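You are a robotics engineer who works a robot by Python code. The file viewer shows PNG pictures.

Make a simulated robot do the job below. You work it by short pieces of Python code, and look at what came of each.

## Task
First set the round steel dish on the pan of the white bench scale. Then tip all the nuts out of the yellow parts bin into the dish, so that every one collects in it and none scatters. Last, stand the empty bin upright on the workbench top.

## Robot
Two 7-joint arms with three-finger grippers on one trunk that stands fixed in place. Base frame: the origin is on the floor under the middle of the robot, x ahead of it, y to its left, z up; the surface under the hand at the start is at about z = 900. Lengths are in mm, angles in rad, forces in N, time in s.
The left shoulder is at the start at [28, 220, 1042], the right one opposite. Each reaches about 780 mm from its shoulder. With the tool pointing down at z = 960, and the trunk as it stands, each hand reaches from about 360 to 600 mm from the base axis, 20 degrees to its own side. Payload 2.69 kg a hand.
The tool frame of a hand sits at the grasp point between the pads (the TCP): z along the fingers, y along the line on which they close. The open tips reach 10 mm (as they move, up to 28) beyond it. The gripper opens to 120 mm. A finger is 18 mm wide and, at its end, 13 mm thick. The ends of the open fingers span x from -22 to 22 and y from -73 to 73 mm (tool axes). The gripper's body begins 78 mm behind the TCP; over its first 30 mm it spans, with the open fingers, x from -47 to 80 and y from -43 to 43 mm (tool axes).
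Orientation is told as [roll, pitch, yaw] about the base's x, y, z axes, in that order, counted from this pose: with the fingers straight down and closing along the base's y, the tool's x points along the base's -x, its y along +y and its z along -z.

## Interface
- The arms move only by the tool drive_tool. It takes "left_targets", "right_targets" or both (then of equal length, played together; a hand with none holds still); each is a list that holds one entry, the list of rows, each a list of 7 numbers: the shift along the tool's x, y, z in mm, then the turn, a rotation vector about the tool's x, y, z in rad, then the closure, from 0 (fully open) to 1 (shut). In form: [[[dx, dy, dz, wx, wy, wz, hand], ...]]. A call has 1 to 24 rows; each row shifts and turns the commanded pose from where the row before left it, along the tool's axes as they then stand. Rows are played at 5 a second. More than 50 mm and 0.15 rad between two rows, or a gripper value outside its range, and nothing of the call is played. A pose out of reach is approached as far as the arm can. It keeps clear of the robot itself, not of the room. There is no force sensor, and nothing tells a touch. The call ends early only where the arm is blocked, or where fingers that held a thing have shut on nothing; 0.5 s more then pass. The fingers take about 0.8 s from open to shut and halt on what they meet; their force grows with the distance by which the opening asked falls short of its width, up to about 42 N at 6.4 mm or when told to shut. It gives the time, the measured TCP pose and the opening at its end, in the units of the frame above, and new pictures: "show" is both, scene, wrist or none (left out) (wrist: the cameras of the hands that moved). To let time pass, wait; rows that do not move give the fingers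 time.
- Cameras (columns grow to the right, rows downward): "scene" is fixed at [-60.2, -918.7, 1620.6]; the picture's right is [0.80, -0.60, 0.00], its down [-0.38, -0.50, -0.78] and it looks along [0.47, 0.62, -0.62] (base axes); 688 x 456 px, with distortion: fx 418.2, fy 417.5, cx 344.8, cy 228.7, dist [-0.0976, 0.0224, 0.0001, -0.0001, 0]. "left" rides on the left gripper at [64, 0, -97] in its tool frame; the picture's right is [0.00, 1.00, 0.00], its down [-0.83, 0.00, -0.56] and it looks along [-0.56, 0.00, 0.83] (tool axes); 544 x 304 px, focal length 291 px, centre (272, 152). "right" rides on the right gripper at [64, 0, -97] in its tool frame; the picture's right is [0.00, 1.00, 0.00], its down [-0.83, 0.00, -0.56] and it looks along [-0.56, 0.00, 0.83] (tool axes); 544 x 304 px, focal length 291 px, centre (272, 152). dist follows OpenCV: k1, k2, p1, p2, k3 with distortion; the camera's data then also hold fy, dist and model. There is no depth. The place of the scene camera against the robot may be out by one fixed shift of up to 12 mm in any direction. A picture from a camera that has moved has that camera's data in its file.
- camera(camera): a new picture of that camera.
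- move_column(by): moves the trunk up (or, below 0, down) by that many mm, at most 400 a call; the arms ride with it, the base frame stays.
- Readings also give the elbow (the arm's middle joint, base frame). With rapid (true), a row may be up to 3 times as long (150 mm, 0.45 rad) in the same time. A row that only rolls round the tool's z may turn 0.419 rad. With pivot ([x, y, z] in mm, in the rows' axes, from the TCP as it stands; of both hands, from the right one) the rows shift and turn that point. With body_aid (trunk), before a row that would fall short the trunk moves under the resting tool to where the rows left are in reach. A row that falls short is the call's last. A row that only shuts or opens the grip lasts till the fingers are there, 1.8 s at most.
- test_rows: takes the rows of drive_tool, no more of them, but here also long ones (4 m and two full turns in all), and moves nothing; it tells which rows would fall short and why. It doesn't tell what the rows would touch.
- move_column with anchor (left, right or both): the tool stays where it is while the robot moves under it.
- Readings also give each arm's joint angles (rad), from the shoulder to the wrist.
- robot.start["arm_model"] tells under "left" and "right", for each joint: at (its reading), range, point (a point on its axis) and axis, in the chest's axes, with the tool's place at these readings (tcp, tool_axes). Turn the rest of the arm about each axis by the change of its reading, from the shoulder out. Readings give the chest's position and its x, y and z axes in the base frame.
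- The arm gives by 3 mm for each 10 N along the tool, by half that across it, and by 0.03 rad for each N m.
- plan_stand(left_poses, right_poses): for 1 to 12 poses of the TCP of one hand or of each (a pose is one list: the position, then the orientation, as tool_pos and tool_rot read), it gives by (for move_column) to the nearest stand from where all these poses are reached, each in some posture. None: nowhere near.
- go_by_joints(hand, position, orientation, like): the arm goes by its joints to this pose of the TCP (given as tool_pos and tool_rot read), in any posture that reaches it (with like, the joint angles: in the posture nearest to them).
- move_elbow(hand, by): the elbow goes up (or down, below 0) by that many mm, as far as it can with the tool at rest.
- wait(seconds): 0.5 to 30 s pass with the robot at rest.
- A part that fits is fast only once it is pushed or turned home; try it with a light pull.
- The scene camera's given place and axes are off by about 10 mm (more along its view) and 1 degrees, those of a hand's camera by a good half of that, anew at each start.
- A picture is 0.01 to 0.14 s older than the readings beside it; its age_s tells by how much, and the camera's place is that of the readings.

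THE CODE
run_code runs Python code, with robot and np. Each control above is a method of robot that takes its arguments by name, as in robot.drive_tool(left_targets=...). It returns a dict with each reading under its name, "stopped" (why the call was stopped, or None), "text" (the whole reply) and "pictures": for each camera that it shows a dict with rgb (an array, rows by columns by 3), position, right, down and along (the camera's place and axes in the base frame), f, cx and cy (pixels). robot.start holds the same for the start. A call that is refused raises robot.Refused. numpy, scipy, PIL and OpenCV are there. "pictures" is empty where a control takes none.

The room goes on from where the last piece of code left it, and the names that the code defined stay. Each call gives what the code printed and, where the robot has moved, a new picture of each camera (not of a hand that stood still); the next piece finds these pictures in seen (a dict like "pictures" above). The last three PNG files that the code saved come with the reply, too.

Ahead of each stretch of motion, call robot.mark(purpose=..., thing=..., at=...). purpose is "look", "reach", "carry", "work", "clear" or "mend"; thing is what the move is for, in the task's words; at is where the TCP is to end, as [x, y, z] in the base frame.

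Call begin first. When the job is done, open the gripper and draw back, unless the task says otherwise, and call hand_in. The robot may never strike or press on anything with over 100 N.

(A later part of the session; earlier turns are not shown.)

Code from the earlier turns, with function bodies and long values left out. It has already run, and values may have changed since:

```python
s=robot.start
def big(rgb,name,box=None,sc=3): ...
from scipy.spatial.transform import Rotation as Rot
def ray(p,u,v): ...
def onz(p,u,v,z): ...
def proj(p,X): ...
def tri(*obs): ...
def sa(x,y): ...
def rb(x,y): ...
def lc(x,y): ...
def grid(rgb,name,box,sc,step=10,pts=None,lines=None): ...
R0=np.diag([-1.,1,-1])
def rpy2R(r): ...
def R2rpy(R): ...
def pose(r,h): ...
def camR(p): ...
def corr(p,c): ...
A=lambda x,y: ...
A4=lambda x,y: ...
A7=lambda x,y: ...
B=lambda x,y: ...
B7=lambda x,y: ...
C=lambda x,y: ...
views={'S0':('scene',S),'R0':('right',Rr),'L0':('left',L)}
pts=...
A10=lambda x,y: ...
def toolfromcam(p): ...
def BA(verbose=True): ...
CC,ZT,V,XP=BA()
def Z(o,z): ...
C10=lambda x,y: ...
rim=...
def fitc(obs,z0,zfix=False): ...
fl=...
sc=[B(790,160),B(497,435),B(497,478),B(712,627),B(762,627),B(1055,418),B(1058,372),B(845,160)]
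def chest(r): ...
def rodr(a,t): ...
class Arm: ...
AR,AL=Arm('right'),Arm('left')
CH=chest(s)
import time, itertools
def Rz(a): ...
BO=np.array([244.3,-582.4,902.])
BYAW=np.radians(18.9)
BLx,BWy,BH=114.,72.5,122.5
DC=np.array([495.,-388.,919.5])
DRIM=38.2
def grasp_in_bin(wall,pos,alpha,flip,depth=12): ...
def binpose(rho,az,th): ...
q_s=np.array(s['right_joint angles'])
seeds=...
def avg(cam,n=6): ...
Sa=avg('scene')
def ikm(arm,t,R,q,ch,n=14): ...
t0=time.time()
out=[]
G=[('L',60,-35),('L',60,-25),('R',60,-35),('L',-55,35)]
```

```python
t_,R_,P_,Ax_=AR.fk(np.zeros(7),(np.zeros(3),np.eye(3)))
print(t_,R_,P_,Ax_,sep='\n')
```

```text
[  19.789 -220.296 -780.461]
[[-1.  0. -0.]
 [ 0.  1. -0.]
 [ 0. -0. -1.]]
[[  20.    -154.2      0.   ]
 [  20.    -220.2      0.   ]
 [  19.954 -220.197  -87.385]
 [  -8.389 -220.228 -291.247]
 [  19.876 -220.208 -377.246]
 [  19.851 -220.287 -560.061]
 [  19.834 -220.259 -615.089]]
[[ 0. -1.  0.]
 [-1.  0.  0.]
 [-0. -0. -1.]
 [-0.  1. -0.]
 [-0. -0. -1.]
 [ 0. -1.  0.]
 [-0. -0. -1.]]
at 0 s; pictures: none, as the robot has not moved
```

```python
SH=np.array([20,-220.2,0.]);E0=np.array([-28.39,0,-291.25]);W0=np.array([-0.15,0,-560.06]);LT=220.4
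q4g=np.linspace(0.2,2.51,400)
Wg=np.array([E0+rodr(np.array([0,1.,0]),a)@(W0-E0) for a in q4g]);Dg=np.linalg.norm(Wg,axis=1)
print(Dg[[0,10,50,-1]])
q4g=np.linspace(0.035,2.51,400);Wg=np.array([E0+rodr(np.array([0,1.,0]),a)@(W0-E0) for a in q4g]);Dg=np.linalg.norm(Wg,axis=1)
print(Dg[[0,10,50,-1]])
PH=np.radians(np.arange(-178,180,4.))
def allik(t,R,ch):
    t=ch[1].T@(t-ch[0]);R=ch[1].T@R; up=ch[1].T@np.array([0,0,1.])
    w=t-LT*R[:,2]-SH;D=np.linalg.norm(w)
    if D>Dg[0] or D<Dg[-1]: return None
    q4=np.interp(-D,-Dg,q4g);R4=rodr(np.array([0,1.,0]),q4);w0=E0+R4@(W0-E0);n0=w0/np.linalg.norm(w0)
    e0=E0-n0*(E0@n0);e0/=np.linalg.norm(e0);F0=np.stack([n0,e0,np.cross(n0,e0)],1)
    n=w/D;a=up-n*(up@n);a/=np.linalg.norm(a);b=np.cross(n,a)
    e=np.cos(PH)[:,None]*a+np.sin(PH)[:,None]*b
    F=np.stack([np.tile(n,(len(PH),1)),e,np.cross(n,e)],2);R3=F@F0.T
    eu=-Rot.from_matrix(R3).as_euler('YXZ')
    Rw=np.transpose(R3@R4,(0,2,1))@R@R0.T
    ew=-Rot.from_matrix(Rw).as_euler('ZYZ')
    q=np.concatenate([eu,np.full((len(PH),1),q4),ew],1)
    q2=q.copy();q2[:,0]+=np.pi;q2[:,1]=np.pi-q[:,1];q2[:,2]+=np.pi
    Q=np.concatenate([q,q2]);mid=AR.rng.mean(1);Q=(Q-mid+np.pi)%(2*np.pi)-np.pi+mid
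    El=(R3@E0+SH)@ch[1].T+ch[0]
    return Q,np.concatenate([El,El])
def marg(Q): return np.minimum(Q-AR.rng[:,0],AR.rng[:,1]-Q).min(-1)
def dp(path,ch,branch=0):
    prev=None;hist=[]
    for t,R in path:
        o=allik(t,R,ch)
        if o is None: return -9,None
        Q,El=o;m=marg(Q);m=np.where((El[:,2]<980)&(El[:,1]<El[:,0]-620+100),-1,m)
        if prev is None:
            v=m.copy(); v[(np.arange(len(m))//len(PH))!=branch]=-9;bk=None
        else:
            d=np.abs(Q[:,None]-prev[0][None]).max(-1)
            c=np.where(d<0.55,prev[1][None]-1e-3*d,-9);bk=c.argmax(1);v=np.minimum(m,c.max(1))
        prev=(Q,v);hist.append((Q,El,bk))
        if v.max()<-0.05: return -9,None
    i=v.argmax();res=[]
    for Q,El,bk in hist[::-1]:
        res.append(np.concatenate([Q[i],El[i]]))
        if bk is not None:i=bk[i]
    return v.max(),np.array(res[::-1])
Q,El=allik(*pose(s,'right'),CH);print(Q[np.linalg.norm(Q-q_s,axis=1).argmin()],q_s)
def mkpath(g,rho,dy,thmax=140):
    tg=BO+Rz(BYAW)@g[0];az=BYAW+np.radians(rho+dy)
    b1,R1=binpose(np.radians(rho),az,np.radians(80));t1=b1+R1@g[0]
    d=np.array([np.cos(np.radians(rho)),np.sin(np.radians(rho)),0])
    path=[(tg+(t1-tg)*f+np.array([0,0,40*(1-f)*(f>0)]),Rz(BYAW+np.radians(dy)*f)@rodr(np.cross([0,0,1.],d),np.radians(80)*f**1.3)@g[1]) for f in np.linspace(0,1,9)[:-1]]
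    for th in range(80,thmax+1,10):
        b,Rb=binpose(np.radians(rho),az,np.radians(th)); path.append((b+Rb@g[0],Rb@g[1]))
    return path
t0=time.time();out=[]
G=[('L',-60,35),('L',-60,45),('L',-60,55),('R',-60,35),('R',-60,50),('B',25,35),('B',-25,-35),('B',-25,35),('B',25,-35)]
for (wall,pos,al),flip in itertools.product(G,[1,-1]):
    g=grasp_in_bin(wall,pos,np.radians(al),flip)
    for rho in [20,45,65,-20,-45,-65]:
        for dy in range(-135,136,15):
            path=mkpath(g,rho,dy);W=path[-1][0]-LT*path[-1][1][:,2]
            if W[2]<950: continue
            for br in [0,1]:
                m,r=dp(path,CH,br)
                if m>0: out.append((round(m,2),wall,pos,al,flip,rho,dy,br,W.round(),r[0].round(1),r[-1].round(1)))
print(time.time()-t0)
for br in [0,1]:
    for o in sorted([o for o in out if o[7]==br],key=lambda o:-o[0])[:28-16*br]: print(*o)
```

```text
[562.919 562.699 557.117 228.762]
[560.965 562.148 561.477 228.762]
[ 2.949 -0.205 -1.356  1.206  0.554 -1.966 -1.098] [ 2.96  -0.201 -1.337  1.201  0.545 -1.962 -1.082]
34.834043741226196
0.28 L -60 55 -1 65 60 0 [ 149. -533.  962.] [  -0.8    0.8   -1.2    1.8   -1.    -1.7    2.5 -140.  -444.1  957.4] [   0.5    0.3   -2.     2.    -1.5   -1.3   -0.1   83.5 -342.1  782.1]
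0.16 B -25 35 1 -45 120 0 [ 473.  -31. 1028.] [   2.1    0.2   -2.1    2.2    1.7   -1.6    1.9  292.5 -310.3 1127.9] [   2.4   -0.2    0.4    1.3   -2.1   -1.8    2.7  275.6 -142.  1176.8]
0.16 B -25 35 -1 -45 120 0 [ 473.  -31. 1028.] [   2.1    0.2   -2.1    2.2    1.7   -1.6   -1.3  292.5 -310.3 1127.9] [   2.4   -0.2    0.4    1.3   -2.1   -1.8   -0.4  275.6 -142.  1176.8]
0.15 L -60 55 -1 65 75 0 [ 198. -617.  962.] [  -0.8    0.8   -1.2    1.8   -1.    -1.7    2.5 -140.  -444.1  957.4] [   0.2    0.8   -2.2    1.6   -1.    -1.2   -0.4   36.5 -435.5  844.4]
0.14 L -60 35 -1 45 120 0 [ 233. -618.  961.] [   2.8    0.4   -1.8    1.8    1.1   -1.8    0.6  181.1 -350.4 1254.5] [   2.8    0.9   -0.7    1.5    1.7   -1.8   -2.   134.8 -465.  1161. ]
0.14 L -60 55 1 -65 -60 0 [ 163. -597. 1045.] [  -0.8    0.8   -1.2    1.8   -1.    -1.7   -0.7 -140.  -444.1  957.4] [   0.1    0.9   -2.     1.8   -1.    -1.1    1.7    8.4 -457.8  872.8]
0.14 R -60 35 1 20 75 0 [ 376.  -39. 1037.] [   2.8    0.8   -1.7    1.     1.3   -1.8    1.   137.6 -443.7 1195.3] [   2.7   -0.2    0.5    1.8   -2.    -1.9    2.7  234.5 -152.  1237.7]
0.14 R -60 35 -1 20 75 0 [ 376.  -39. 1037.] [   2.8    0.8   -1.7    1.     1.3   -1.8   -2.1  137.6 -443.7 1195.3] [   2.7   -0.2    0.5    1.8   -2.    -1.9   -0.4  234.5 -152.  1237.7]
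0.12 B 25 35 -1 -45 135 0 [ 423.  -64. 1006.] [   2.3    0.2   -2.     2.     1.6   -1.4   -1.2  275.1 -314.4 1166.8] [   2.6   -0.3    0.3    1.6   -2.1   -1.7   -0.1  256.1 -136.5 1205.1]
0.11 L -60 45 1 -45 -75 0 [ 298. -710. 1058.] [   2.8    0.5   -1.8    1.8    1.2   -1.8   -2.6  160.1 -372.3 1254. ] [   2.3    1.1   -0.2    0.4    1.5   -1.9    1.   161.2 -477.6 1080. ]
0.11 L -60 55 1 -45 -75 0 [ 282. -701. 1091.] [  -0.8    0.8   -1.2    1.8   -1.    -1.7   -0.7 -140.  -444.1  957.4] [  -0.7    1.8   -2.2    0.7    0.2   -1.5    1.2   99.8 -501.9 1072.5]
0.11 B 25 35 1 -45 135 0 [ 423.  -64. 1006.] [   2.3    0.2   -2.     2.     1.6   -1.4    2.   275.1 -314.4 1166.8] [   2.5   -0.     0.5    1.6   -2.4   -1.9    2.9  277.9 -194.8 1191.9]
0.09 L -60 45 -1 45 105 0 [ 179. -563.  993.] [   2.8    0.5   -1.8    1.8    1.2   -1.8    0.5  160.1 -372.3 1254. ] [   2.9    0.7   -1.     1.9    1.8   -1.9   -2.2  153.7 -416.1 1219. ]
0.09 L -60 55 1 -45 -105 0 [ 154. -552. 1091.] [  -0.8    0.8   -1.2    1.8   -1.    -1.7   -0.7 -140.  -444.1  957.4] [  -0.5    1.    -1.8    2.    -1.1   -0.7    2.1  -60.8 -480.7  943.2]
0.09 R -60 35 -1 -20 -105 0 [ 306. -677. 1005.] [   2.8    0.8   -1.7    1.     1.3   -1.8   -2.1  137.6 -443.7 1195.3] [   2.5    1.2    0.     0.8    1.    -1.9    1.   130.6 -489.7 1090. ]
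0.09 R -60 50 -1 -20 -105 0 [ 291. -678. 1061.] [   2.8    0.9   -1.7    1.     1.4   -1.9   -2.1  113.7 -462.3 1181.8] [   2.8    1.    -0.5    0.9    1.1   -1.9    0.9  137.6 -471.4 1143.6]
0.08 L -60 45 1 -45 -90 0 [ 221. -648. 1058.] [   2.8    0.5   -1.8    1.8    1.2   -1.8   -2.6  160.1 -372.3 1254. ] [   2.9    0.7   -1.     1.4    1.7   -1.9    0.4  142.6 -434.7 1204.3]
0.08 L -60 45 -1 20 135 0 [ 150. -463. 1042.] [   2.8    0.5   -1.8    1.8    1.2   -1.8    0.5  160.1 -372.3 1254. ] [   2.9    0.3   -1.1    2.3    2.1   -1.9   -2.5  181.4 -321.  1269.8]
0.08 L -60 55 1 65 45 0 [ 123. -438.  962.] [  -0.8    0.8   -1.2    1.8   -1.    -1.7   -0.7 -140.  -444.1  957.4] [  -0.6    0.6   -2.1    2.4   -2.4   -0.1   -2.1 -137.8 -413.   897.5]
0.08 L -60 55 1 -45 -90 0 [ 208. -635. 1091.] [  -0.8    0.8   -1.2    1.8   -1.    -1.7   -0.7 -140.  -444.1  957.4] [  -0.3    1.3   -2.     1.5   -0.6   -1.     1.6   -1.7 -504.6  981.1]
0.08 L -60 55 -1 65 45 0 [ 123. -438.  962.] [  -0.8    0.8   -1.2    1.8   -1.    -1.7    2.5 -140.  -444.1  957.4] [   0.9   -0.1   -1.7    2.4   -2.    -1.7   -0.2  201.4 -231.2  806.8]
0.08 B 25 35 -1 -20 75 0 [502. -55. 999.] [   2.3    0.2   -1.9    2.     1.6   -1.3   -1.2  269.8 -309.  1180.3] [   2.3   -0.3    0.1    1.1   -2.    -1.8   -0.2  285.3 -125.6 1144.3]
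0.07 L -60 35 1 -45 -90 0 [ 240. -657. 1025.] [   2.8    0.4   -1.8    1.8    1.1   -1.8   -2.5  181.1 -350.4 1254.5] [   2.9    0.9   -0.8    1.3    1.7   -1.9    0.4  128.2 -460.9 1174.3]
0.07 L -60 45 1 -65 -45 0 [ 251. -687. 1016.] [  -0.9    0.9   -1.2    1.8   -1.1   -1.7   -0.6 -135.7 -456.2  986.4] [  -0.9    1.5   -2.     1.     0.4   -1.4    0.8   46.2 -511.9 1035.9]
0.07 L -60 45 -1 45 90 0 [ 144. -475.  993.] [   2.8    0.5   -1.8    1.8    1.2   -1.8    0.5  160.1 -372.3 1254. ] [   2.9    0.5   -1.     2.3    2.1   -1.9   -2.4  165.1 -379.6 1245.3]
0.07 R -60 50 -1 -20 -120 0 [ 222. -615. 1061.] [   2.8    0.9   -1.7    1.     1.4   -1.9   -2.1  113.7 -462.3 1181.8] [   2.9    0.6   -1.     1.5    1.5   -1.9    0.5  155.4 -410.5 1223.8]
0.06 L -60 35 -1 45 105 0 [ 183. -542.  961.] [   2.8    0.4   -1.8    1.8    1.1   -1.8    0.6  181.1 -350.4 1254.5] [   2.9    0.7   -0.9    1.9    1.9   -1.9   -2.3  152.9 -428.8 1204.4]
0.05 L -60 55 1 -45 -120 0 [ 123. -458. 1091.] [   2.9    0.5   -1.8    1.8    1.2   -1.9   -2.6  138.1 -393.6 1250.2] [   2.8    0.1   -1.4    2.4    2.2   -1.9    0.2  198.6 -273.7 1273.5]
0.24 L -60 55 -1 65 60 1 [ 149. -533.  962.] [   2.5    2.3    1.9    1.8   -1.1   -1.8    2.5 -119.4 -450.8  938.9] [   2.5    2.3    1.1    2.    -0.2   -0.4   -1.  -106.1 -451.8  924.1]
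0.24 L -60 55 -1 65 75 1 [ 198. -617.  962.] [   2.5    2.3    1.9    1.8   -1.1   -1.8    2.5 -119.4 -450.8  938.9] [   2.7    2.1    0.9    1.6   -0.2   -0.9   -1.   -37.4 -486.5  940.5]
0.09 L -60 55 1 -45 -105 1 [ 154. -552. 1091.] [   2.5    2.3    1.9    1.8   -1.1   -1.8   -0.6 -119.4 -450.8  938.9] [   2.7    2.1    1.4    2.    -1.1   -0.7    2.1  -60.8 -480.7  943.2]
0.08 L -60 55 1 -45 -90 1 [ 208. -635. 1091.] [   2.5    2.3    1.9    1.8   -1.1   -1.8   -0.6 -119.4 -450.8  938.9] [   2.8    1.9    1.2    1.5   -0.6   -1.     1.6   -1.7 -504.6  981.1]
0.06 L -60 45 1 -65 -60 1 [ 182. -614. 1016.] [   2.3    2.3    2.     1.8   -1.1   -1.7   -0.6 -135.7 -456.2  986.4] [   2.7    2.1    1.1    1.6   -0.2   -0.9    1.   -43.9 -485.1  941.3]
0.06 L -60 55 1 65 45 1 [ 123. -438.  962.] [   2.5    2.3    1.9    1.8   -1.1   -1.8   -0.6 -119.4 -450.8  938.9] [   2.5    2.5    1.     2.4   -2.4   -0.1   -2.1 -137.8 -413.   897.5]
0.06 L -60 55 1 -45 -75 1 [ 282. -701. 1091.] [   2.5    2.3    1.9    1.8   -1.1   -1.8   -0.6 -119.4 -450.8  938.9] [   1.5    1.4    2.4    0.7   -0.4   -1.5    1.3  108.2 -501.2 1036. ]
0.06 L -60 55 -1 65 45 1 [ 123. -438.  962.] [   2.5    2.3    1.9    1.8   -1.1   -1.8    2.5 -119.4 -450.8  938.9] [   2.5    2.5    1.     2.4   -2.4   -0.1    1.  -137.8 -413.   897.5]
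0.05 L -60 55 -1 45 90 1 [ 141. -493. 1027.] [   2.5    2.3    1.9    1.8   -1.1   -1.8    2.5 -119.4 -450.8  938.9] [   2.9    2.4    1.2    2.2   -1.5   -0.7    0.1  -69.  -434.1  867.8]
0.03 R -60 50 -1 -45 -105 1 [ 132. -436. 1010.] [   2.     1.9    2.     1.    -1.1   -1.7   -1.1  -54.2 -500.8 1043. ] [   2.8    2.5    1.1    2.5   -1.5   -0.6    2.3  -82.7 -409.4  848.4]
0.02 R -60 50 -1 -45 -90 1 [ 157. -529. 1010.] [   1.8    2.     2.1    1.    -1.    -1.7   -1.1  -61.6 -498.2 1056.4] [   2.9    2.4    1.1    2.1   -0.9   -0.9    1.8  -55.4 -440.3  868.5]
0.01 L -60 45 1 -65 -45 1 [ 251. -687. 1016.] [   2.3    2.3    2.     1.8   -1.1   -1.7   -0.6 -135.7 -456.2  986.4] [   2.2    1.6    1.1    1.     0.4   -1.4    0.8   46.2 -511.9 1035.9]
at 0 s; pictures: none, as the robot has not moved
```

```python
def rows_from(t,R,poses):
    rows=[]
    for t2,R2,c in poses:
        rows.append([*map(float,R.T@(t2-t)),*map(float,Rot.from_matrix(R.T@R2).as_rotvec()),float(c)]);t,R=t2,R2
    return rows
D0=np.array([564.7,-191.,902.])
def dishgrasp(az,tilt=np.radians(20),back=8,r=73.5,h=38.2):
    u=np.array([np.cos(az),np.sin(az),0]) # from the rim to the centre
    z=u*np.sin(tilt)+np.array([0,0,-np.cos(tilt)]);y=u*np.cos(tilt)+np.array([0,0,np.sin(tilt)])
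    return -u*r+np.array([0,0,h])-z*back,np.stack([np.cross(y,z),y,z],1)
for az in [0,15,30,45,60,75,90]:
    gt,gR=dishgrasp(np.radians(az));o=[]
    for c in [D0,D0+[0,0,80],DC,DC+[0,0,80]]:
        a=allik(c+gt,gR,CH); o.append(None if a is None else round(marg(a[0][:len(PH)]).max(),2))
    print(az,o)
gt,gR=dishgrasp(np.radians(45));gt2,gR2=dishgrasp(np.radians(45))
pre=[(D0+gt-gR[:,2]*80,gR,.7),(D0+gt,gR,.7),(DC+gt2+[0,0,30],gR2,.7),(DC+gt2,gR2,.7),(DC+gt2+[-30,-30,110],gR2,.7)]
for pos,al,rho,dy in [(-60,45,-45,-80),(-60,45,-45,-90),(-60,40,-45,-80),(-60,45,-55,-65),(-60,45,-35,-95)]:
    g=grasp_in_bin('L',pos,np.radians(al),1);p=mkpath(g,rho,dy,150)
    seq=pre+[(p[0][0]+[0,0,80],p[0][1],.7)]+[(a,b,.7) for a,b in p]
    r=robot.test_rows(right_targets=[rows_from(*pose(s,'right'),seq)])
    print(pos,al,rho,dy,len(seq),dp(p,CH)[0],r['text'])
```

```text
0 [np.float64(0.45), np.float64(0.49), np.float64(0.43), np.float64(0.27)]
15 [np.float64(0.66), np.float64(0.51), np.float64(0.48), np.float64(0.3)]
30 [np.float64(0.65), np.float64(0.52), np.float64(0.47), np.float64(0.32)]
45 [np.float64(0.67), np.float64(0.51), np.float64(0.45), np.float64(0.35)]
60 [np.float64(0.66), np.float64(0.49), np.float64(0.45), np.float64(0.32)]
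75 [np.float64(0.61), np.float64(0.45), np.float64(0.43), None]
90 [None, None, None, None]
-60 45 -45 -80 22 0.12374139013763773 every row is in reach
-60 45 -45 -90 22 0.07750333210792934 every row is in reach
-60 40 -45 -80 22 0.10503143439219802 every row is in reach
-60 45 -55 -65 22 0.05747651384409296 every row is in reach
-60 45 -35 -95 22 -9 every row is in reach
at 0 s; pictures: scene
```

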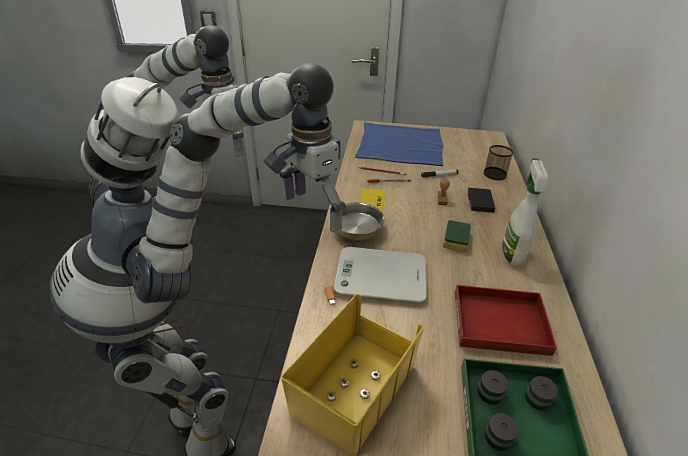

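```python
from scipy.interpolate import CubicSpline
from scipy.spatial.transform import Slerp
def ease(n,a=0.3):
    x=np.linspace(0,1,401);v=np.clip(np.minimum(x,1-x)/a,0,1);v=np.sin(v*np.pi/2)**1.5;c=np.cumsum(v);c=(c-c[0])/(c[-1]-c[0])
    return np.interp(np.arange(1,n+1)/n,x,c)
def bez(P,f):
    P=[np.array(p,float) for p in P]
    while len(P)>1:P=[a*(1-f)+b*f for a,b in zip(P[:-1],P[1:])]
    return P[0]
def slerp(Ra,Rb,f): return Ra@Rot.from_rotvec(Rot.from_matrix(Ra.T@Rb).as_rotvec()*f).as_matrix()
last=s
def play(poses,show=None,start=None):
    global last
    t,R=start if start is not None else pose(last,'right')
    rows=rows_from(t,R,poses);a=np.array(rows)
    print('max step',np.linalg.norm(a[:,:3],axis=1).max().round(1),np.linalg.norm(a[:,3:6],axis=1).max().round(3))
    kw={'show':show} if show else {}
    last=robot.drive_tool(right_targets=[rows],**kw)
    t,R=pose(last,'right')
    print('stopped',last['stopped'],'clock',last['clock'],'pos',t,'err',t-poses[-1][0],Rot.from_matrix(R@poses[-1][1].T).as_rotvec(),'grip',last['right_grip_width'],'q',last['right_joint angles'],'elbow',last['right_elbow'],'chest',last['chest position'])
    return last
gt,gR=dishgrasp(np.radians(50))
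t0_,R0_=pose(s,'right');tp=D0+gt-gR[:,2]*60
path=[(bez([t0_,tp-gR[:,2]*110,tp],f),slerp(R0_,gR,f),0.75*min(1,f*1.5)) for f in ease(12)]
print(robot.test_rows(right_targets=[rows_from(t0_,R0_,path)])['text'])
robot.mark(purpose='reach',thing='round steel dish',at=list(map(float,D0+gt)))
r=play(path)
```

```text
every row is in reach
max step 45.0 0.088
stopped None clock 3.0 pos [ 503.2 -266.2 1005. ] err [ 0.694 -1.08   0.901] [0.001 0.    0.004] grip 29.8 q [2.717, -0.22, -0.73, 1.363, 0.967, -1.353, -0.033] elbow [228.9, -173.4, 1247.5] chest [8.5, 0.2, 1047.7]
at 3 s; pictures: scene, right
```

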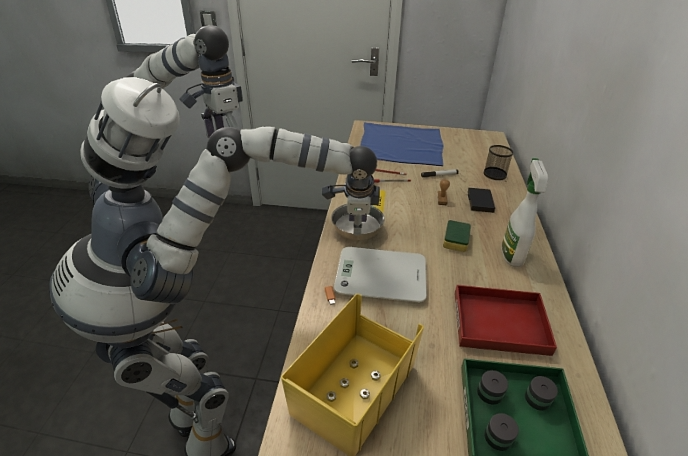

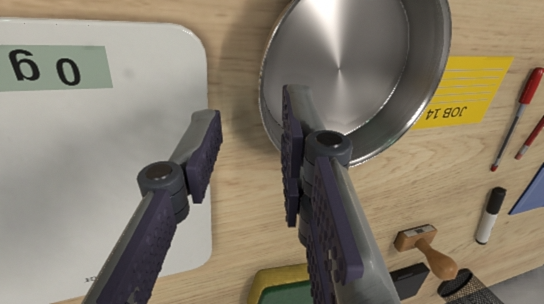

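```python
R1=seen['right'];V1=corr(R1,CC['right'])
def circ(c,r,z): a=np.linspace(0,2*np.pi,73); return np.stack([c[0]+r*np.cos(a),c[1]+r*np.sin(a),a*0+z],1)
t,R=toolfromcam(R1)
tips=[t+R@np.array(p) for p in [[9,-15,27],[22,15,27],[4,15,27],[-9,-15,27]]]
grid(R1['rgb'],'a.png',(150,0,544,304),4,0,pts=proj(V1,tips+[XP[k] for k in ['dishc','card1','card2','penend','pencap']]),lines=[proj(V1,circ(D0,74.4,940.2)),proj(V1,circ(D0,63,912))])
grid(R1['rgb'],'b.png',(0,0,544,304),3,0,pts=proj(V1,[XP[k] for k in ['disp3','disp4','spot']]))
L1=robot.camera(camera='left')['pictures']['left']
grid(L1['rgb'],'c.png',(60,100,300,304),5,0)
```

```text
at 3 s; pictures: a.png, b.png, c.png
```

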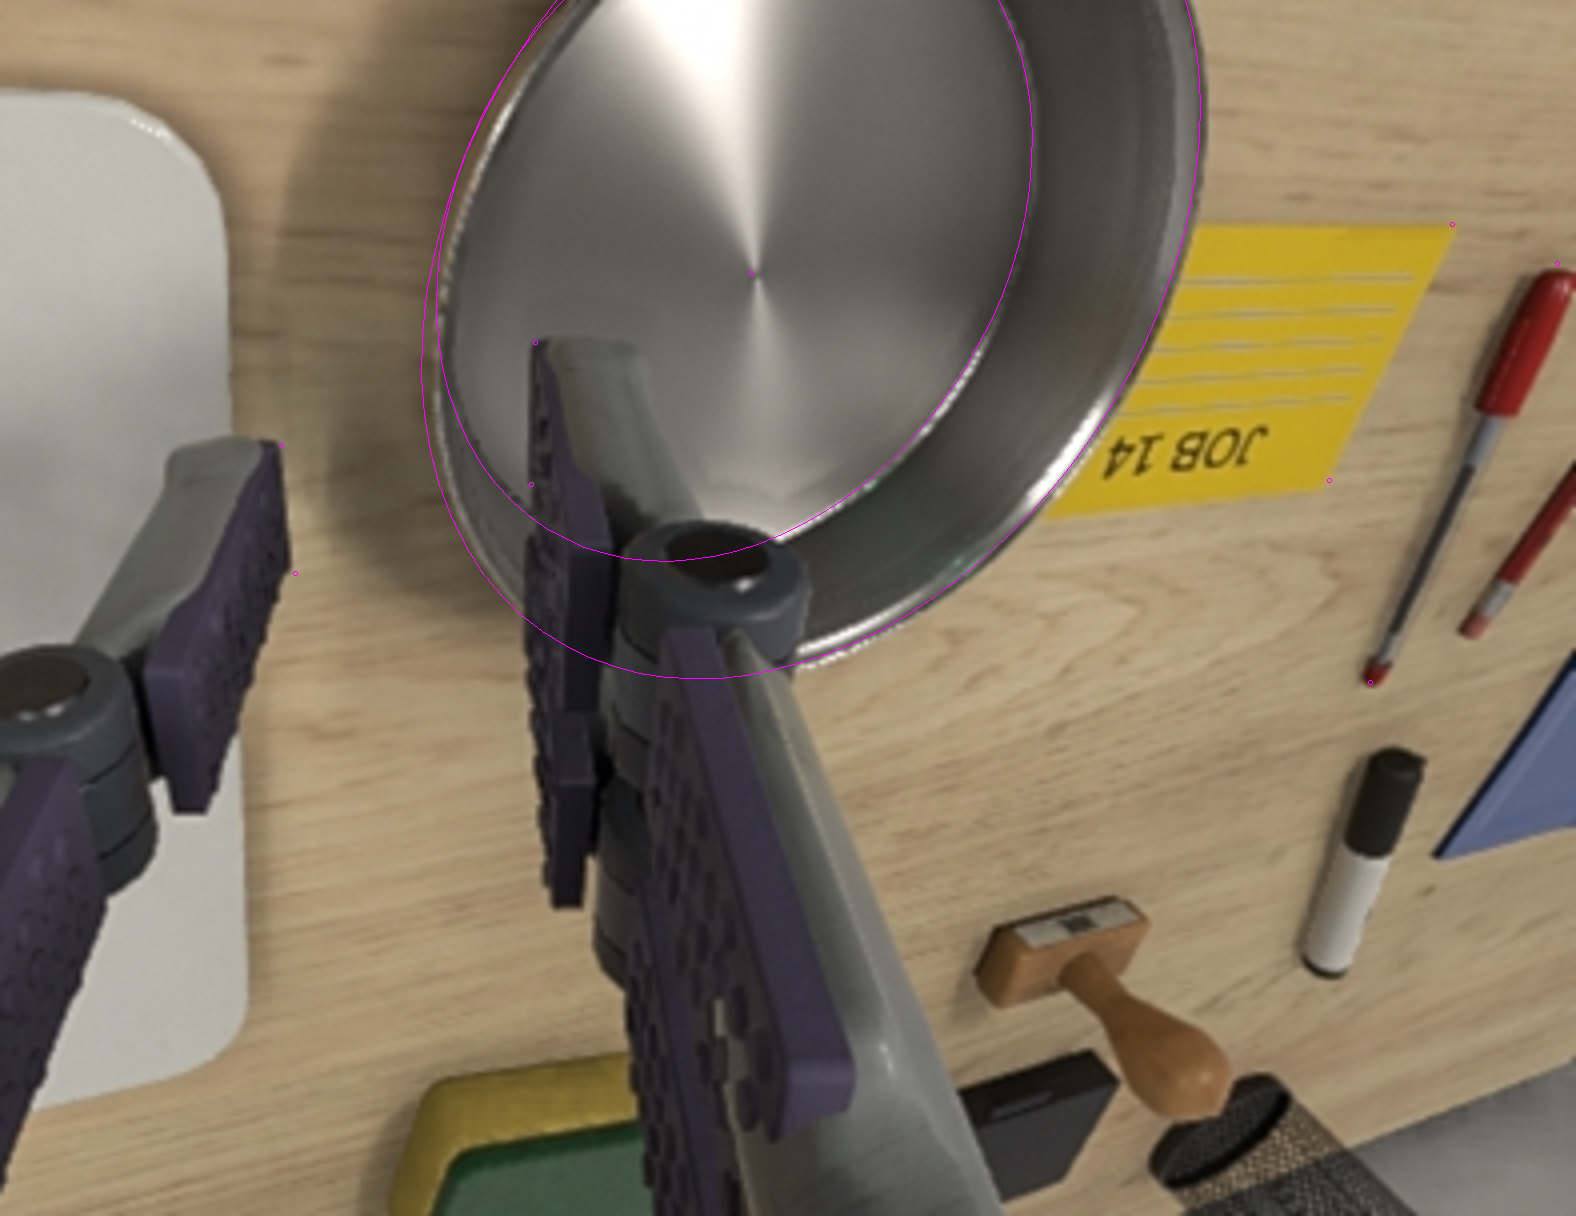

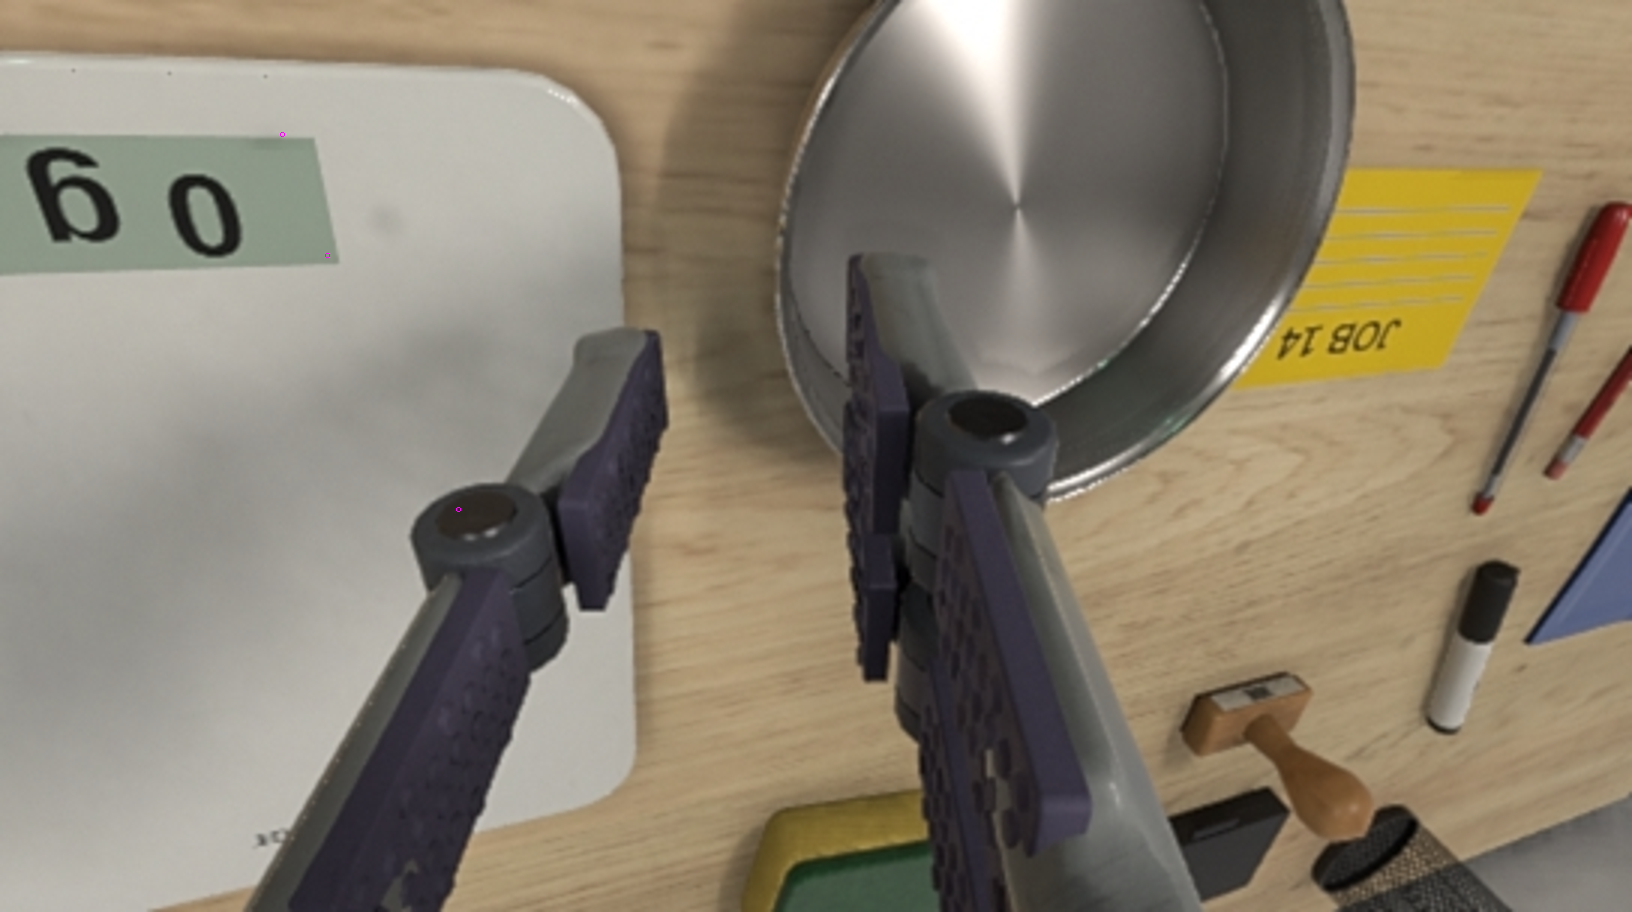

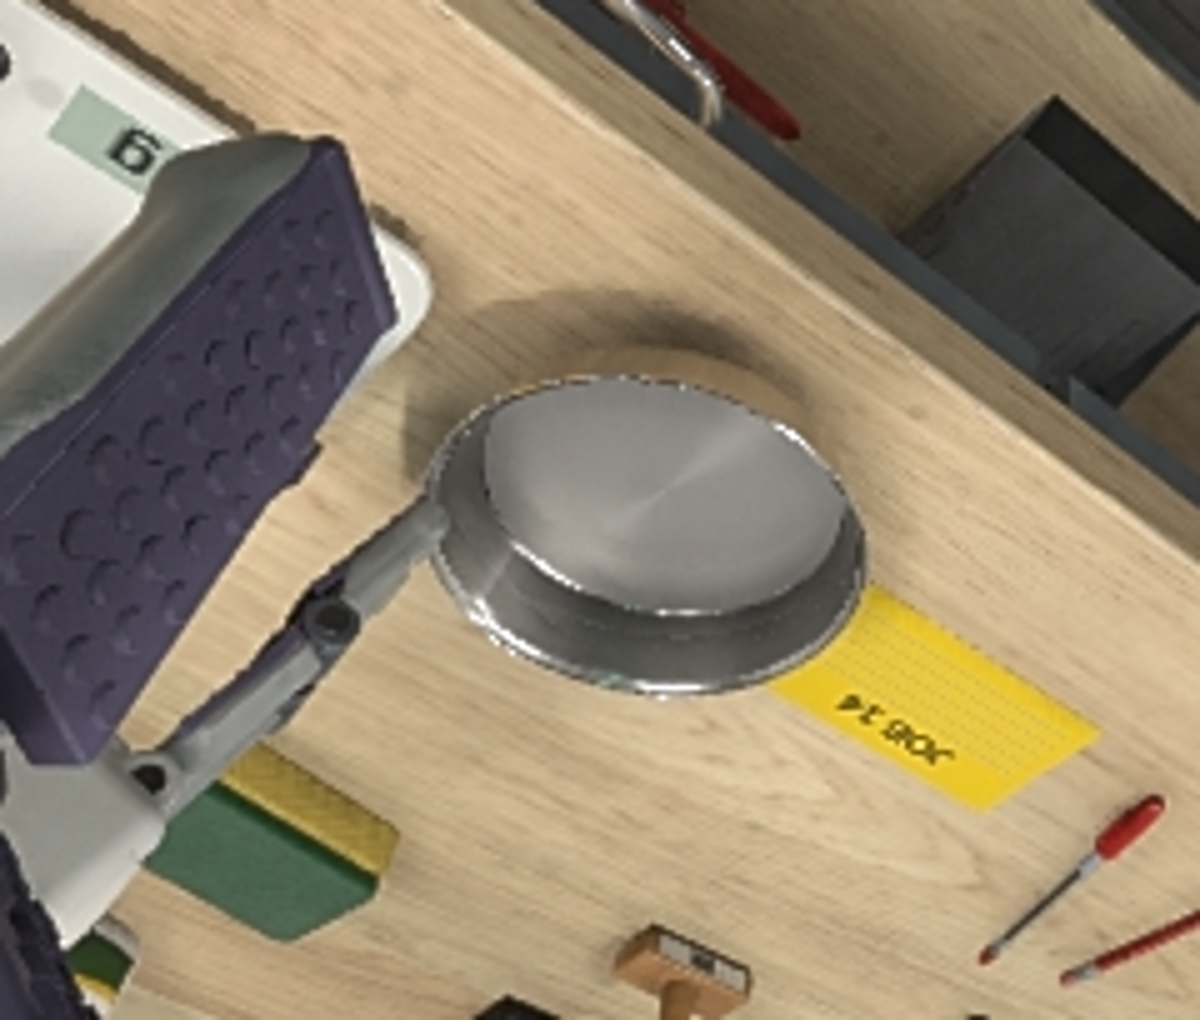

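```python
views['R1']=('right',R1)
E=lambda x,y:('R1',150+x/4,y/4);E3=lambda x,y:('R1',x/3,y/3)
for k,o in dict(dishc=E(757,274),card2=E(1456,226),card1=E(1322,489),penend=E(1372,686),pencap=E(1562,270),pencil2=E(1470,637),disp3=E3(314,138),disp4=E3(340,263)).items(): pts[k].append(o)
pts['cloth2']=[A(704,306),E(1433,859)]
pts['spot2']=[B(968,375),E3(386,218)]
CC,ZT,V,XP=BA()
rim2=rim[:15]+rim[15:22]+rim[23:]+[E(432,350),E(440,250),E(445,480),E(490,580),E(810,666),E(950,595),E(1100,445),E(1180,270),E(1207,120),E(1193,0)]
print(fitc(rim2,940));print(fitc(fl+[E(1003,0),E(1036,140),E(1010,290),E(940,420),E(800,530),E(490,470)],912))
print(np.array([Z(o,XP['disp4'][2]) for o in sc]).mean(0))
```

```text
T [ 391.9 -358.2  918.9] [ 0.1  0.   0.1  0.1 -0.  -0.1]
usb [ 340.2 -378.1  906. ] [ 0.   0.3  0.2 -0.2 -0.1  0.3]
disp1 [ 402.  -332.3  918.5] [ 0.1 -0.   0.   0.1 -0.  -0.1]
disp2 [ 418.3 -348.2  918.6] [-0.1 -0.1 -0.1 -0.2  0.1  0.2]
disp3 [ 444.5 -289.3  916.4] [ 0.5  0.2  0.4 -0.  -0.1  0. ]
disp4 [ 461.  -305.5  917.8] [ 0.1  0.1 -0.3  0.6 -0.  -0.2]
spot [ 516.2 -337.8  918. ] [ 0.1 -0.1  0.  -0.1]
logo [ 555.  -441.9  919. ] [ 0.2 -0.3 -0.  -0.2]
card1 [768.4 -86.  900.8] [-0.1  0.8 -0.8  0.4  0.4 -0.2]
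card2 [713.  -34.7 901.3] [ 0.3 -0.   0.7 -0.7 -0.1  0.2]
penend [877.9 -90.9 904.5] [-0.2 -0.2 -0.2  0.1  0.1 -0.1 -0.  -0. ]
pencap [754.5  -8.3 904.4] [ 0.  -0.2 -0.   0.1 -0.1 -0.1]
pencil1 [786.4  82.7 904.2] [ 0.1 -0.3 -0.  -0.2]
pencil2 [895.6 -52.1 904.4] [-0.1 -0.1 -0.   0.2 -0.1 -0.1]
cloth [831.6 151.2 901.1] [ 0.2 -0.5  0.  -0.3 -0.1  0. ]
red1 [ 596.6 -530.1  928. ] [ 0.1 -0.2 -0.  -0.2]
red2 [ 737.  -669.3  928.6] [ 0.  -0.1 -0.  -0.1]
dishc [ 566.2 -190.3  911.7] [-0.4 -0.   0.1 -0.1 -0.   0.2]
knot [ 439.  -602.7  901. ] [-0.1  0.  -0.1  0.1]
binFL [ 330.5 -478.1 1023.2] [ 0.3 -0.2  0.  -0.2]
binFR [ 376.7 -614.7 1023.9] [ 0.1 -0.1  0.  -0.1]
nut [ 292.9 -588.8  911.6] [-0.  0. -0.  0.]
sp1 [ 778.4 -344.   926.6] [-0.2  1.1  0.2  0.9 -0.  -0.2]
sp2 [ 814.2 -392.   930.9] [-0.5  0.2 -0.5  0.   0.3  0.3]
cloth2 [1048.3  -84.   902.6] [0.  0.1 0.  0. ]
spot2 [ 462.2 -293.6  914.8] [ 0.2 -0.3  0.   0.1]
tn [  8.8 -60.3   9.7] [ 0.1  0.6 -0.  -0.7]
tf [ -8.9 -60.2   9.9] [ 0.2  0.7 -0.1 -0.6]
f1n [21.8 60.3 10. ] [-0.5 -0.3  0.3  0.3 -0.5 -0.2]
f1f [ 4.1 60.  10.1] [ 0.1 -0.1 -0.1  0.2 -0.6  0. ]
f2n [-4.1 59.9 10. ] [ 0.1 -0.5 -0.1  0.6 -0.7  0.2]
f2f [-21.9  60.   10.2] [ 0.1 -0.1 -0.2  0.2 -0.4 -0.3]
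{'scene': array([  7.885, -15.09 ,   1.691,   0.014,   0.012,  -0.012]), 'right': array([10.345, -4.013, -5.599, -0.002, -0.004, -0.004]), 'left': array([-3.372, -3.069,  2.983,  0.002,  0.005,  0.003])} 901.0249792322924 {'R0': array([ 0.269, -0.014,  0.065, -0.001, -0.   ,  0.001]), 'L0': array([-0.063, -0.058,  0.029,  0.   ,  0.   ,  0.   ]), 'R1': array([-0.124, -0.059, -0.117,  0.   ,  0.   , -0.001])}
(array([ 566.561, -190.922,  940.396,   74.617]), array([-0.7, -1.6, -0.7, -0.2, -0.6, -0.3, -1. , -0.2, -0.8, -1.8, -1. ,  0. ,  0.4,  0.4, -1. ,  1.3,  1.5, -1.1, -0.6,  0.7,  1.1,  2.6, -1.2,
       -0.9, -0.7,  0.4,  2. , -0.4,  0.8, -0.4,  0. ,  0.2,  0.7,  1.9,  0.1,  0.5,  0.6]))
(array([ 567.06 , -190.565,  911.664,   63.161]), array([-0.4,  0.1,  0.4,  0.8, -1.2,  1. , -0.4,  0.1, -1.2,  0.7, -0.9,  0.2,  0. ,  0.4, -0.6,  0.4, -0.2, -0.1,  1.1, -0.3,  0. ]))
[ 489.396 -379.725  917.768]
at 3 s; pictures: none, as the robot has not moved
```

```python
D0=np.array([566.6,-190.7,901.]);DRIM=39.4
gt,gR=dishgrasp(np.radians(50),np.radians(18),back=5,r=72,h=DRIM)
t0_,R0_=path[-1][:2];tg=D0+gt
path=[(bez([t0_,tg-gR[:,2]*30,tg],f),slerp(R0_,gR,f),0.75+0.05*min(1,2*f)) for f in ease(6)]+[(tg,gR,1.0)]
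r=play(path,start=(t0_,R0_))
```

```text
max step 14.7 0.008
stopped None clock 5.2 pos [ 520.5 -247.1  944. ] err [ 1.174 -0.061 -1.155] [-0.001 -0.001 -0.001] grip 7.0 q [2.67, -0.166, -0.52, 1.374, 0.846, -1.134, 0.052] elbow [246.4, -184.6, 1233.6] chest [8.7, 0.4, 1047.3]
at 5 s; pictures: scene, right
```

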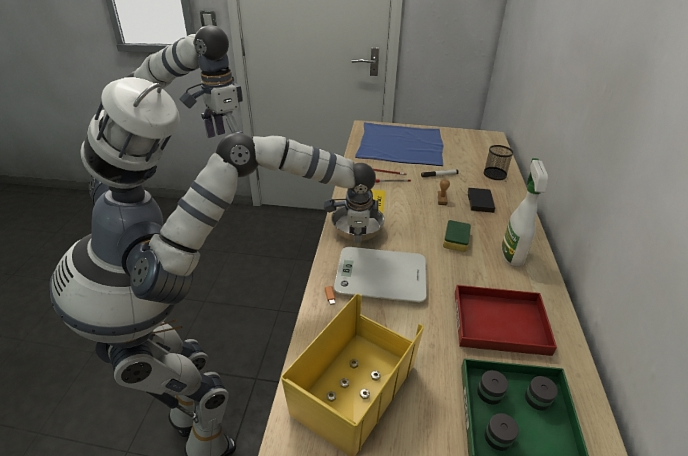

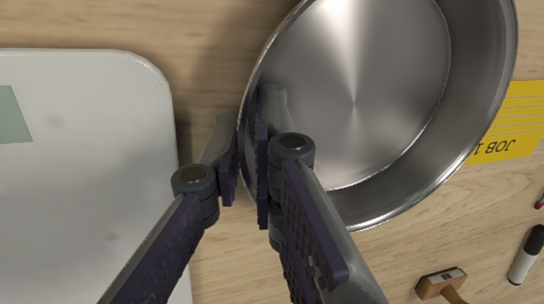

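```python
R2=seen['right'];V2=corr(R2,CC['right'])
grid(R2['rgb'],'a.png',(150,0,544,304),4,0,pts=proj(V2,[XP['dishc']]),lines=[proj(V2,circ(D0,74.6,940.4)),proj(V2,circ(D0,63.2,911.7))])
L1=robot.camera(camera='left')['pictures']['left'];VL=corr(L1,CC['left'])
grid(L1['rgb'],'c.png',(100,130,260,270),7,0,lines=[proj(VL,circ(D0,74.6,940.4))-.5,proj(VL,circ(D0,63.2,911.7))-.5])
```

```text
at 5 s; pictures: a.png, c.png
```

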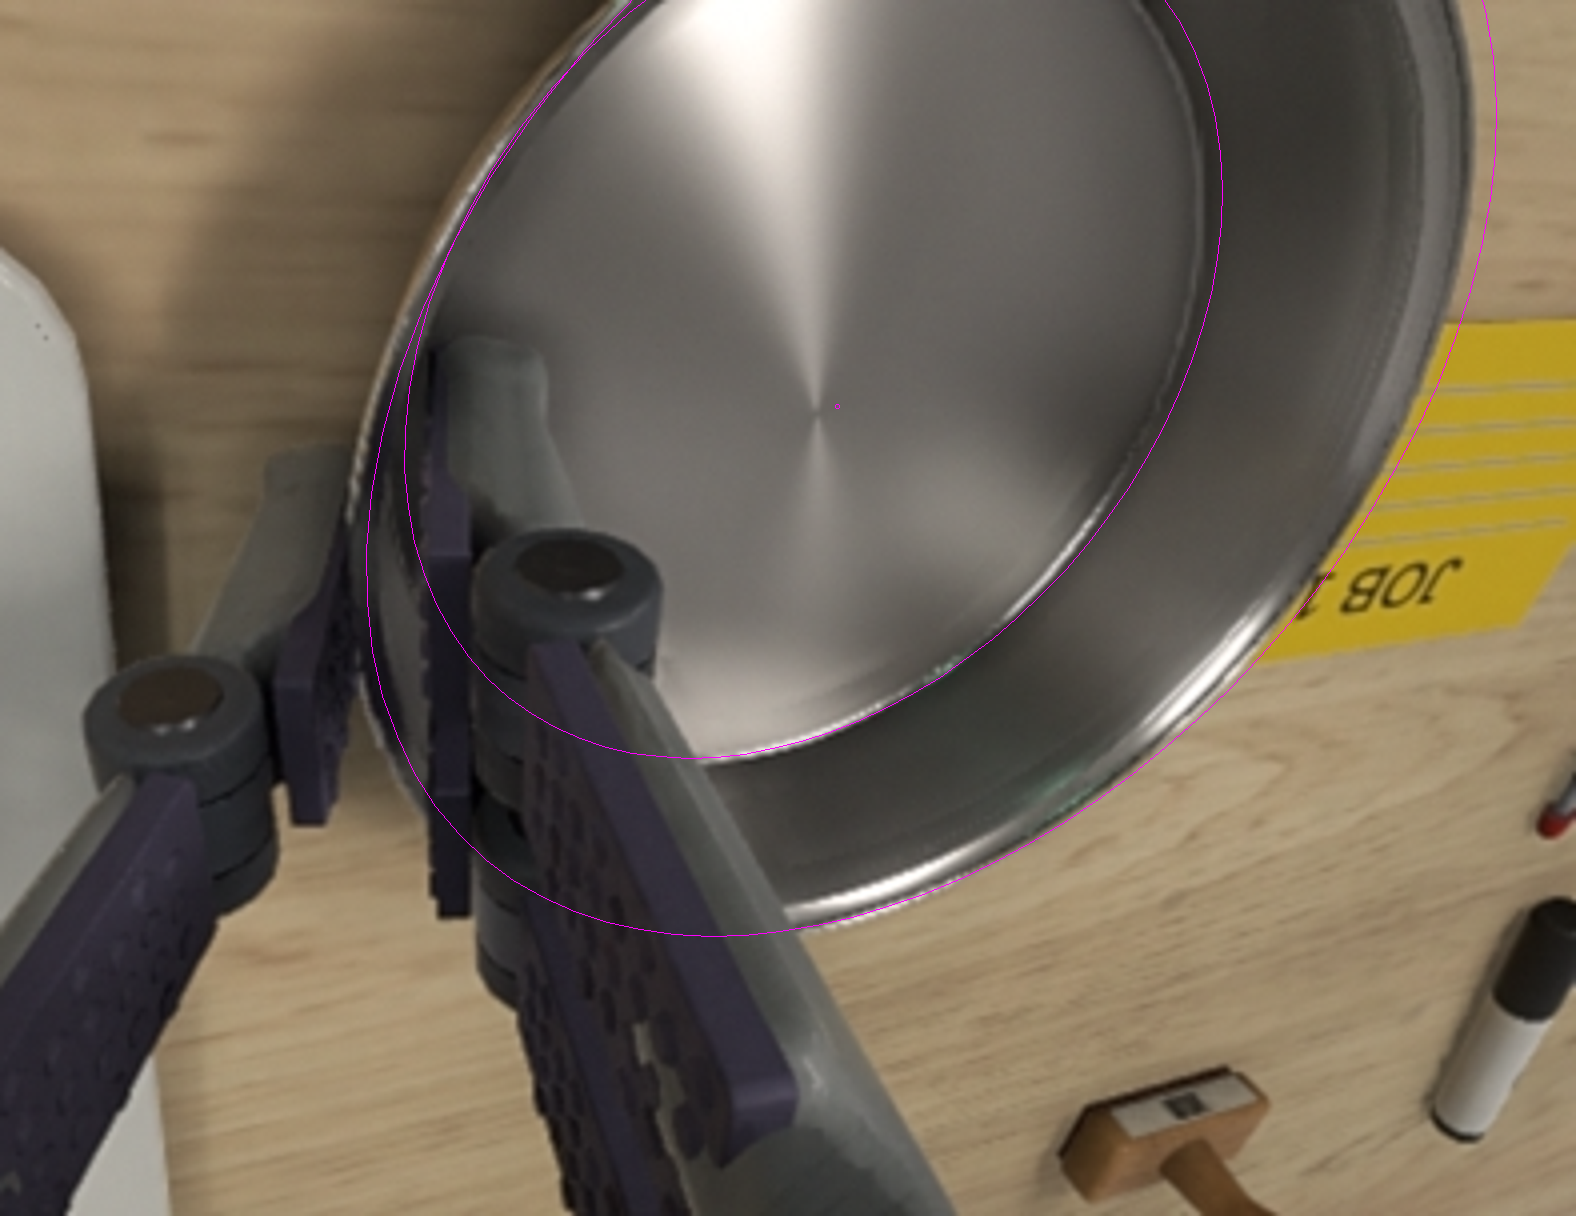

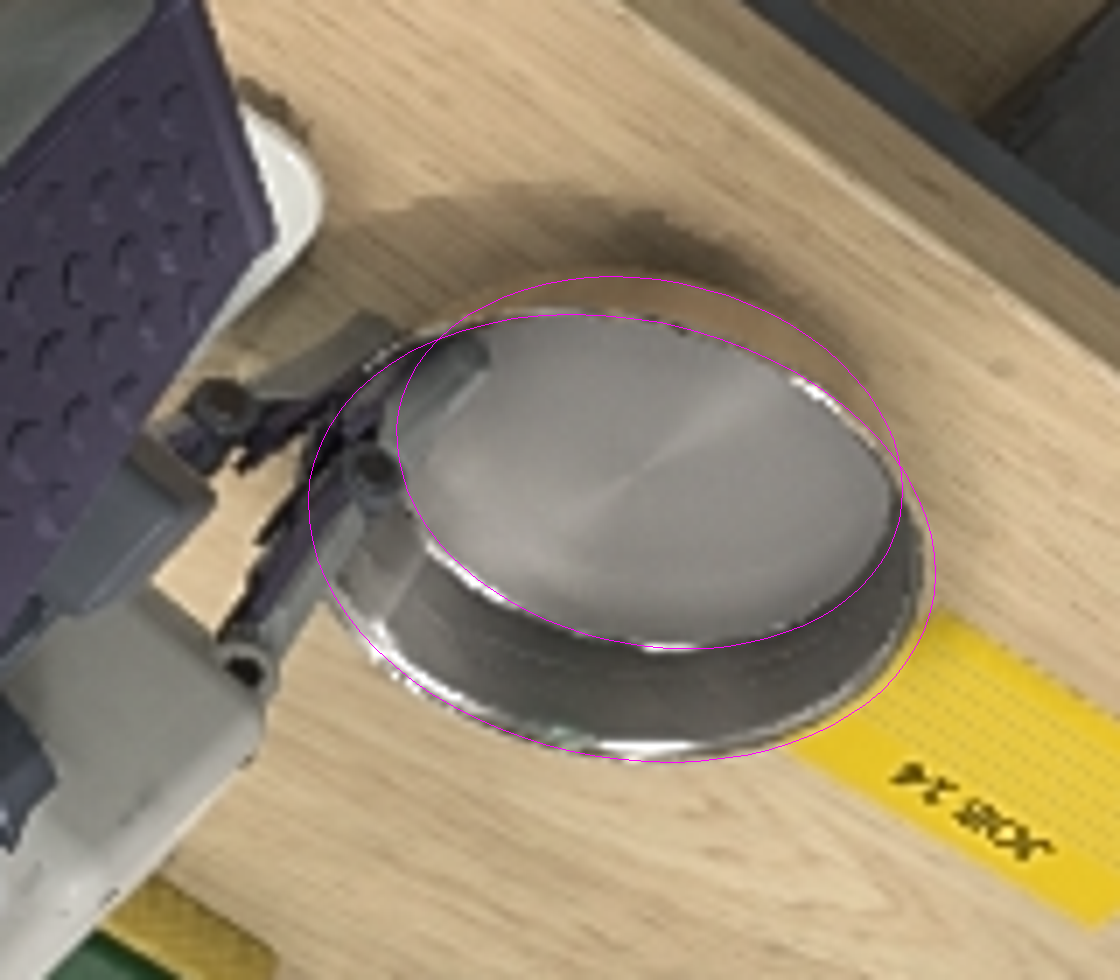

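```python
Dh=D0+np.array([-1.3,-1.8,0]); off=tg-Dh
DC=np.array([496.,-386.5,917.5])
t0_,R0_=path[-1][:2];te=DC+off+[0,0,6]
path=[(bez([t0_,t0_+[0,0,85],te+[0,0,60],te],f),gR,1.0) for f in ease(14)]
print(np.array([p[0] for p in path])[:5])
robot.mark(purpose='carry',thing='round steel dish',at=list(map(float,DC+off)))
r=play(path,start=(t0_,R0_),show='both')
R3=r['pictures']['right']
grid((R3['rgb'].astype(float)+R2['rgb'])/2,'a.png',(0,0,544,304),3,0)
L1=robot.camera(camera='left')['pictures']['left'];VL=corr(L1,CC['left'])
grid(L1['rgb'],'c.png',(0,70,160,220),7,0,lines=[proj(VL,circ(DC,74.6,DC[2]+6+DRIM))-.5])
grid(r['pictures']['scene']['rgb'],'b.png',(310,200,450,320),8,0,lines=[proj(V['S0'],circ(DC,74.6,DC[2]+6+DRIM))-.5])
```

```text
[[ 519.309 -247.087  947.458]
 [ 518.871 -248.313  956.692]
 [ 516.665 -254.488  971.612]
 [ 511.46  -269.058  987.366]
 [ 503.739 -290.674  999.572]]
max step 29.9 0.0
stopped None clock 8.3 pos [ 452.  -441.7  967.8] err [ 1.974 -0.661  0.145] [-0.002  0.002 -0.003] grip 7.0 q [2.738, 0.241, -0.721, 1.253, 0.628, -1.278, -0.215] elbow [221.5, -309.5, 1241.5] chest [8.8, 0.2, 1047.4]
at 8 s; pictures: scene, right, a.png, c.png, b.png
```

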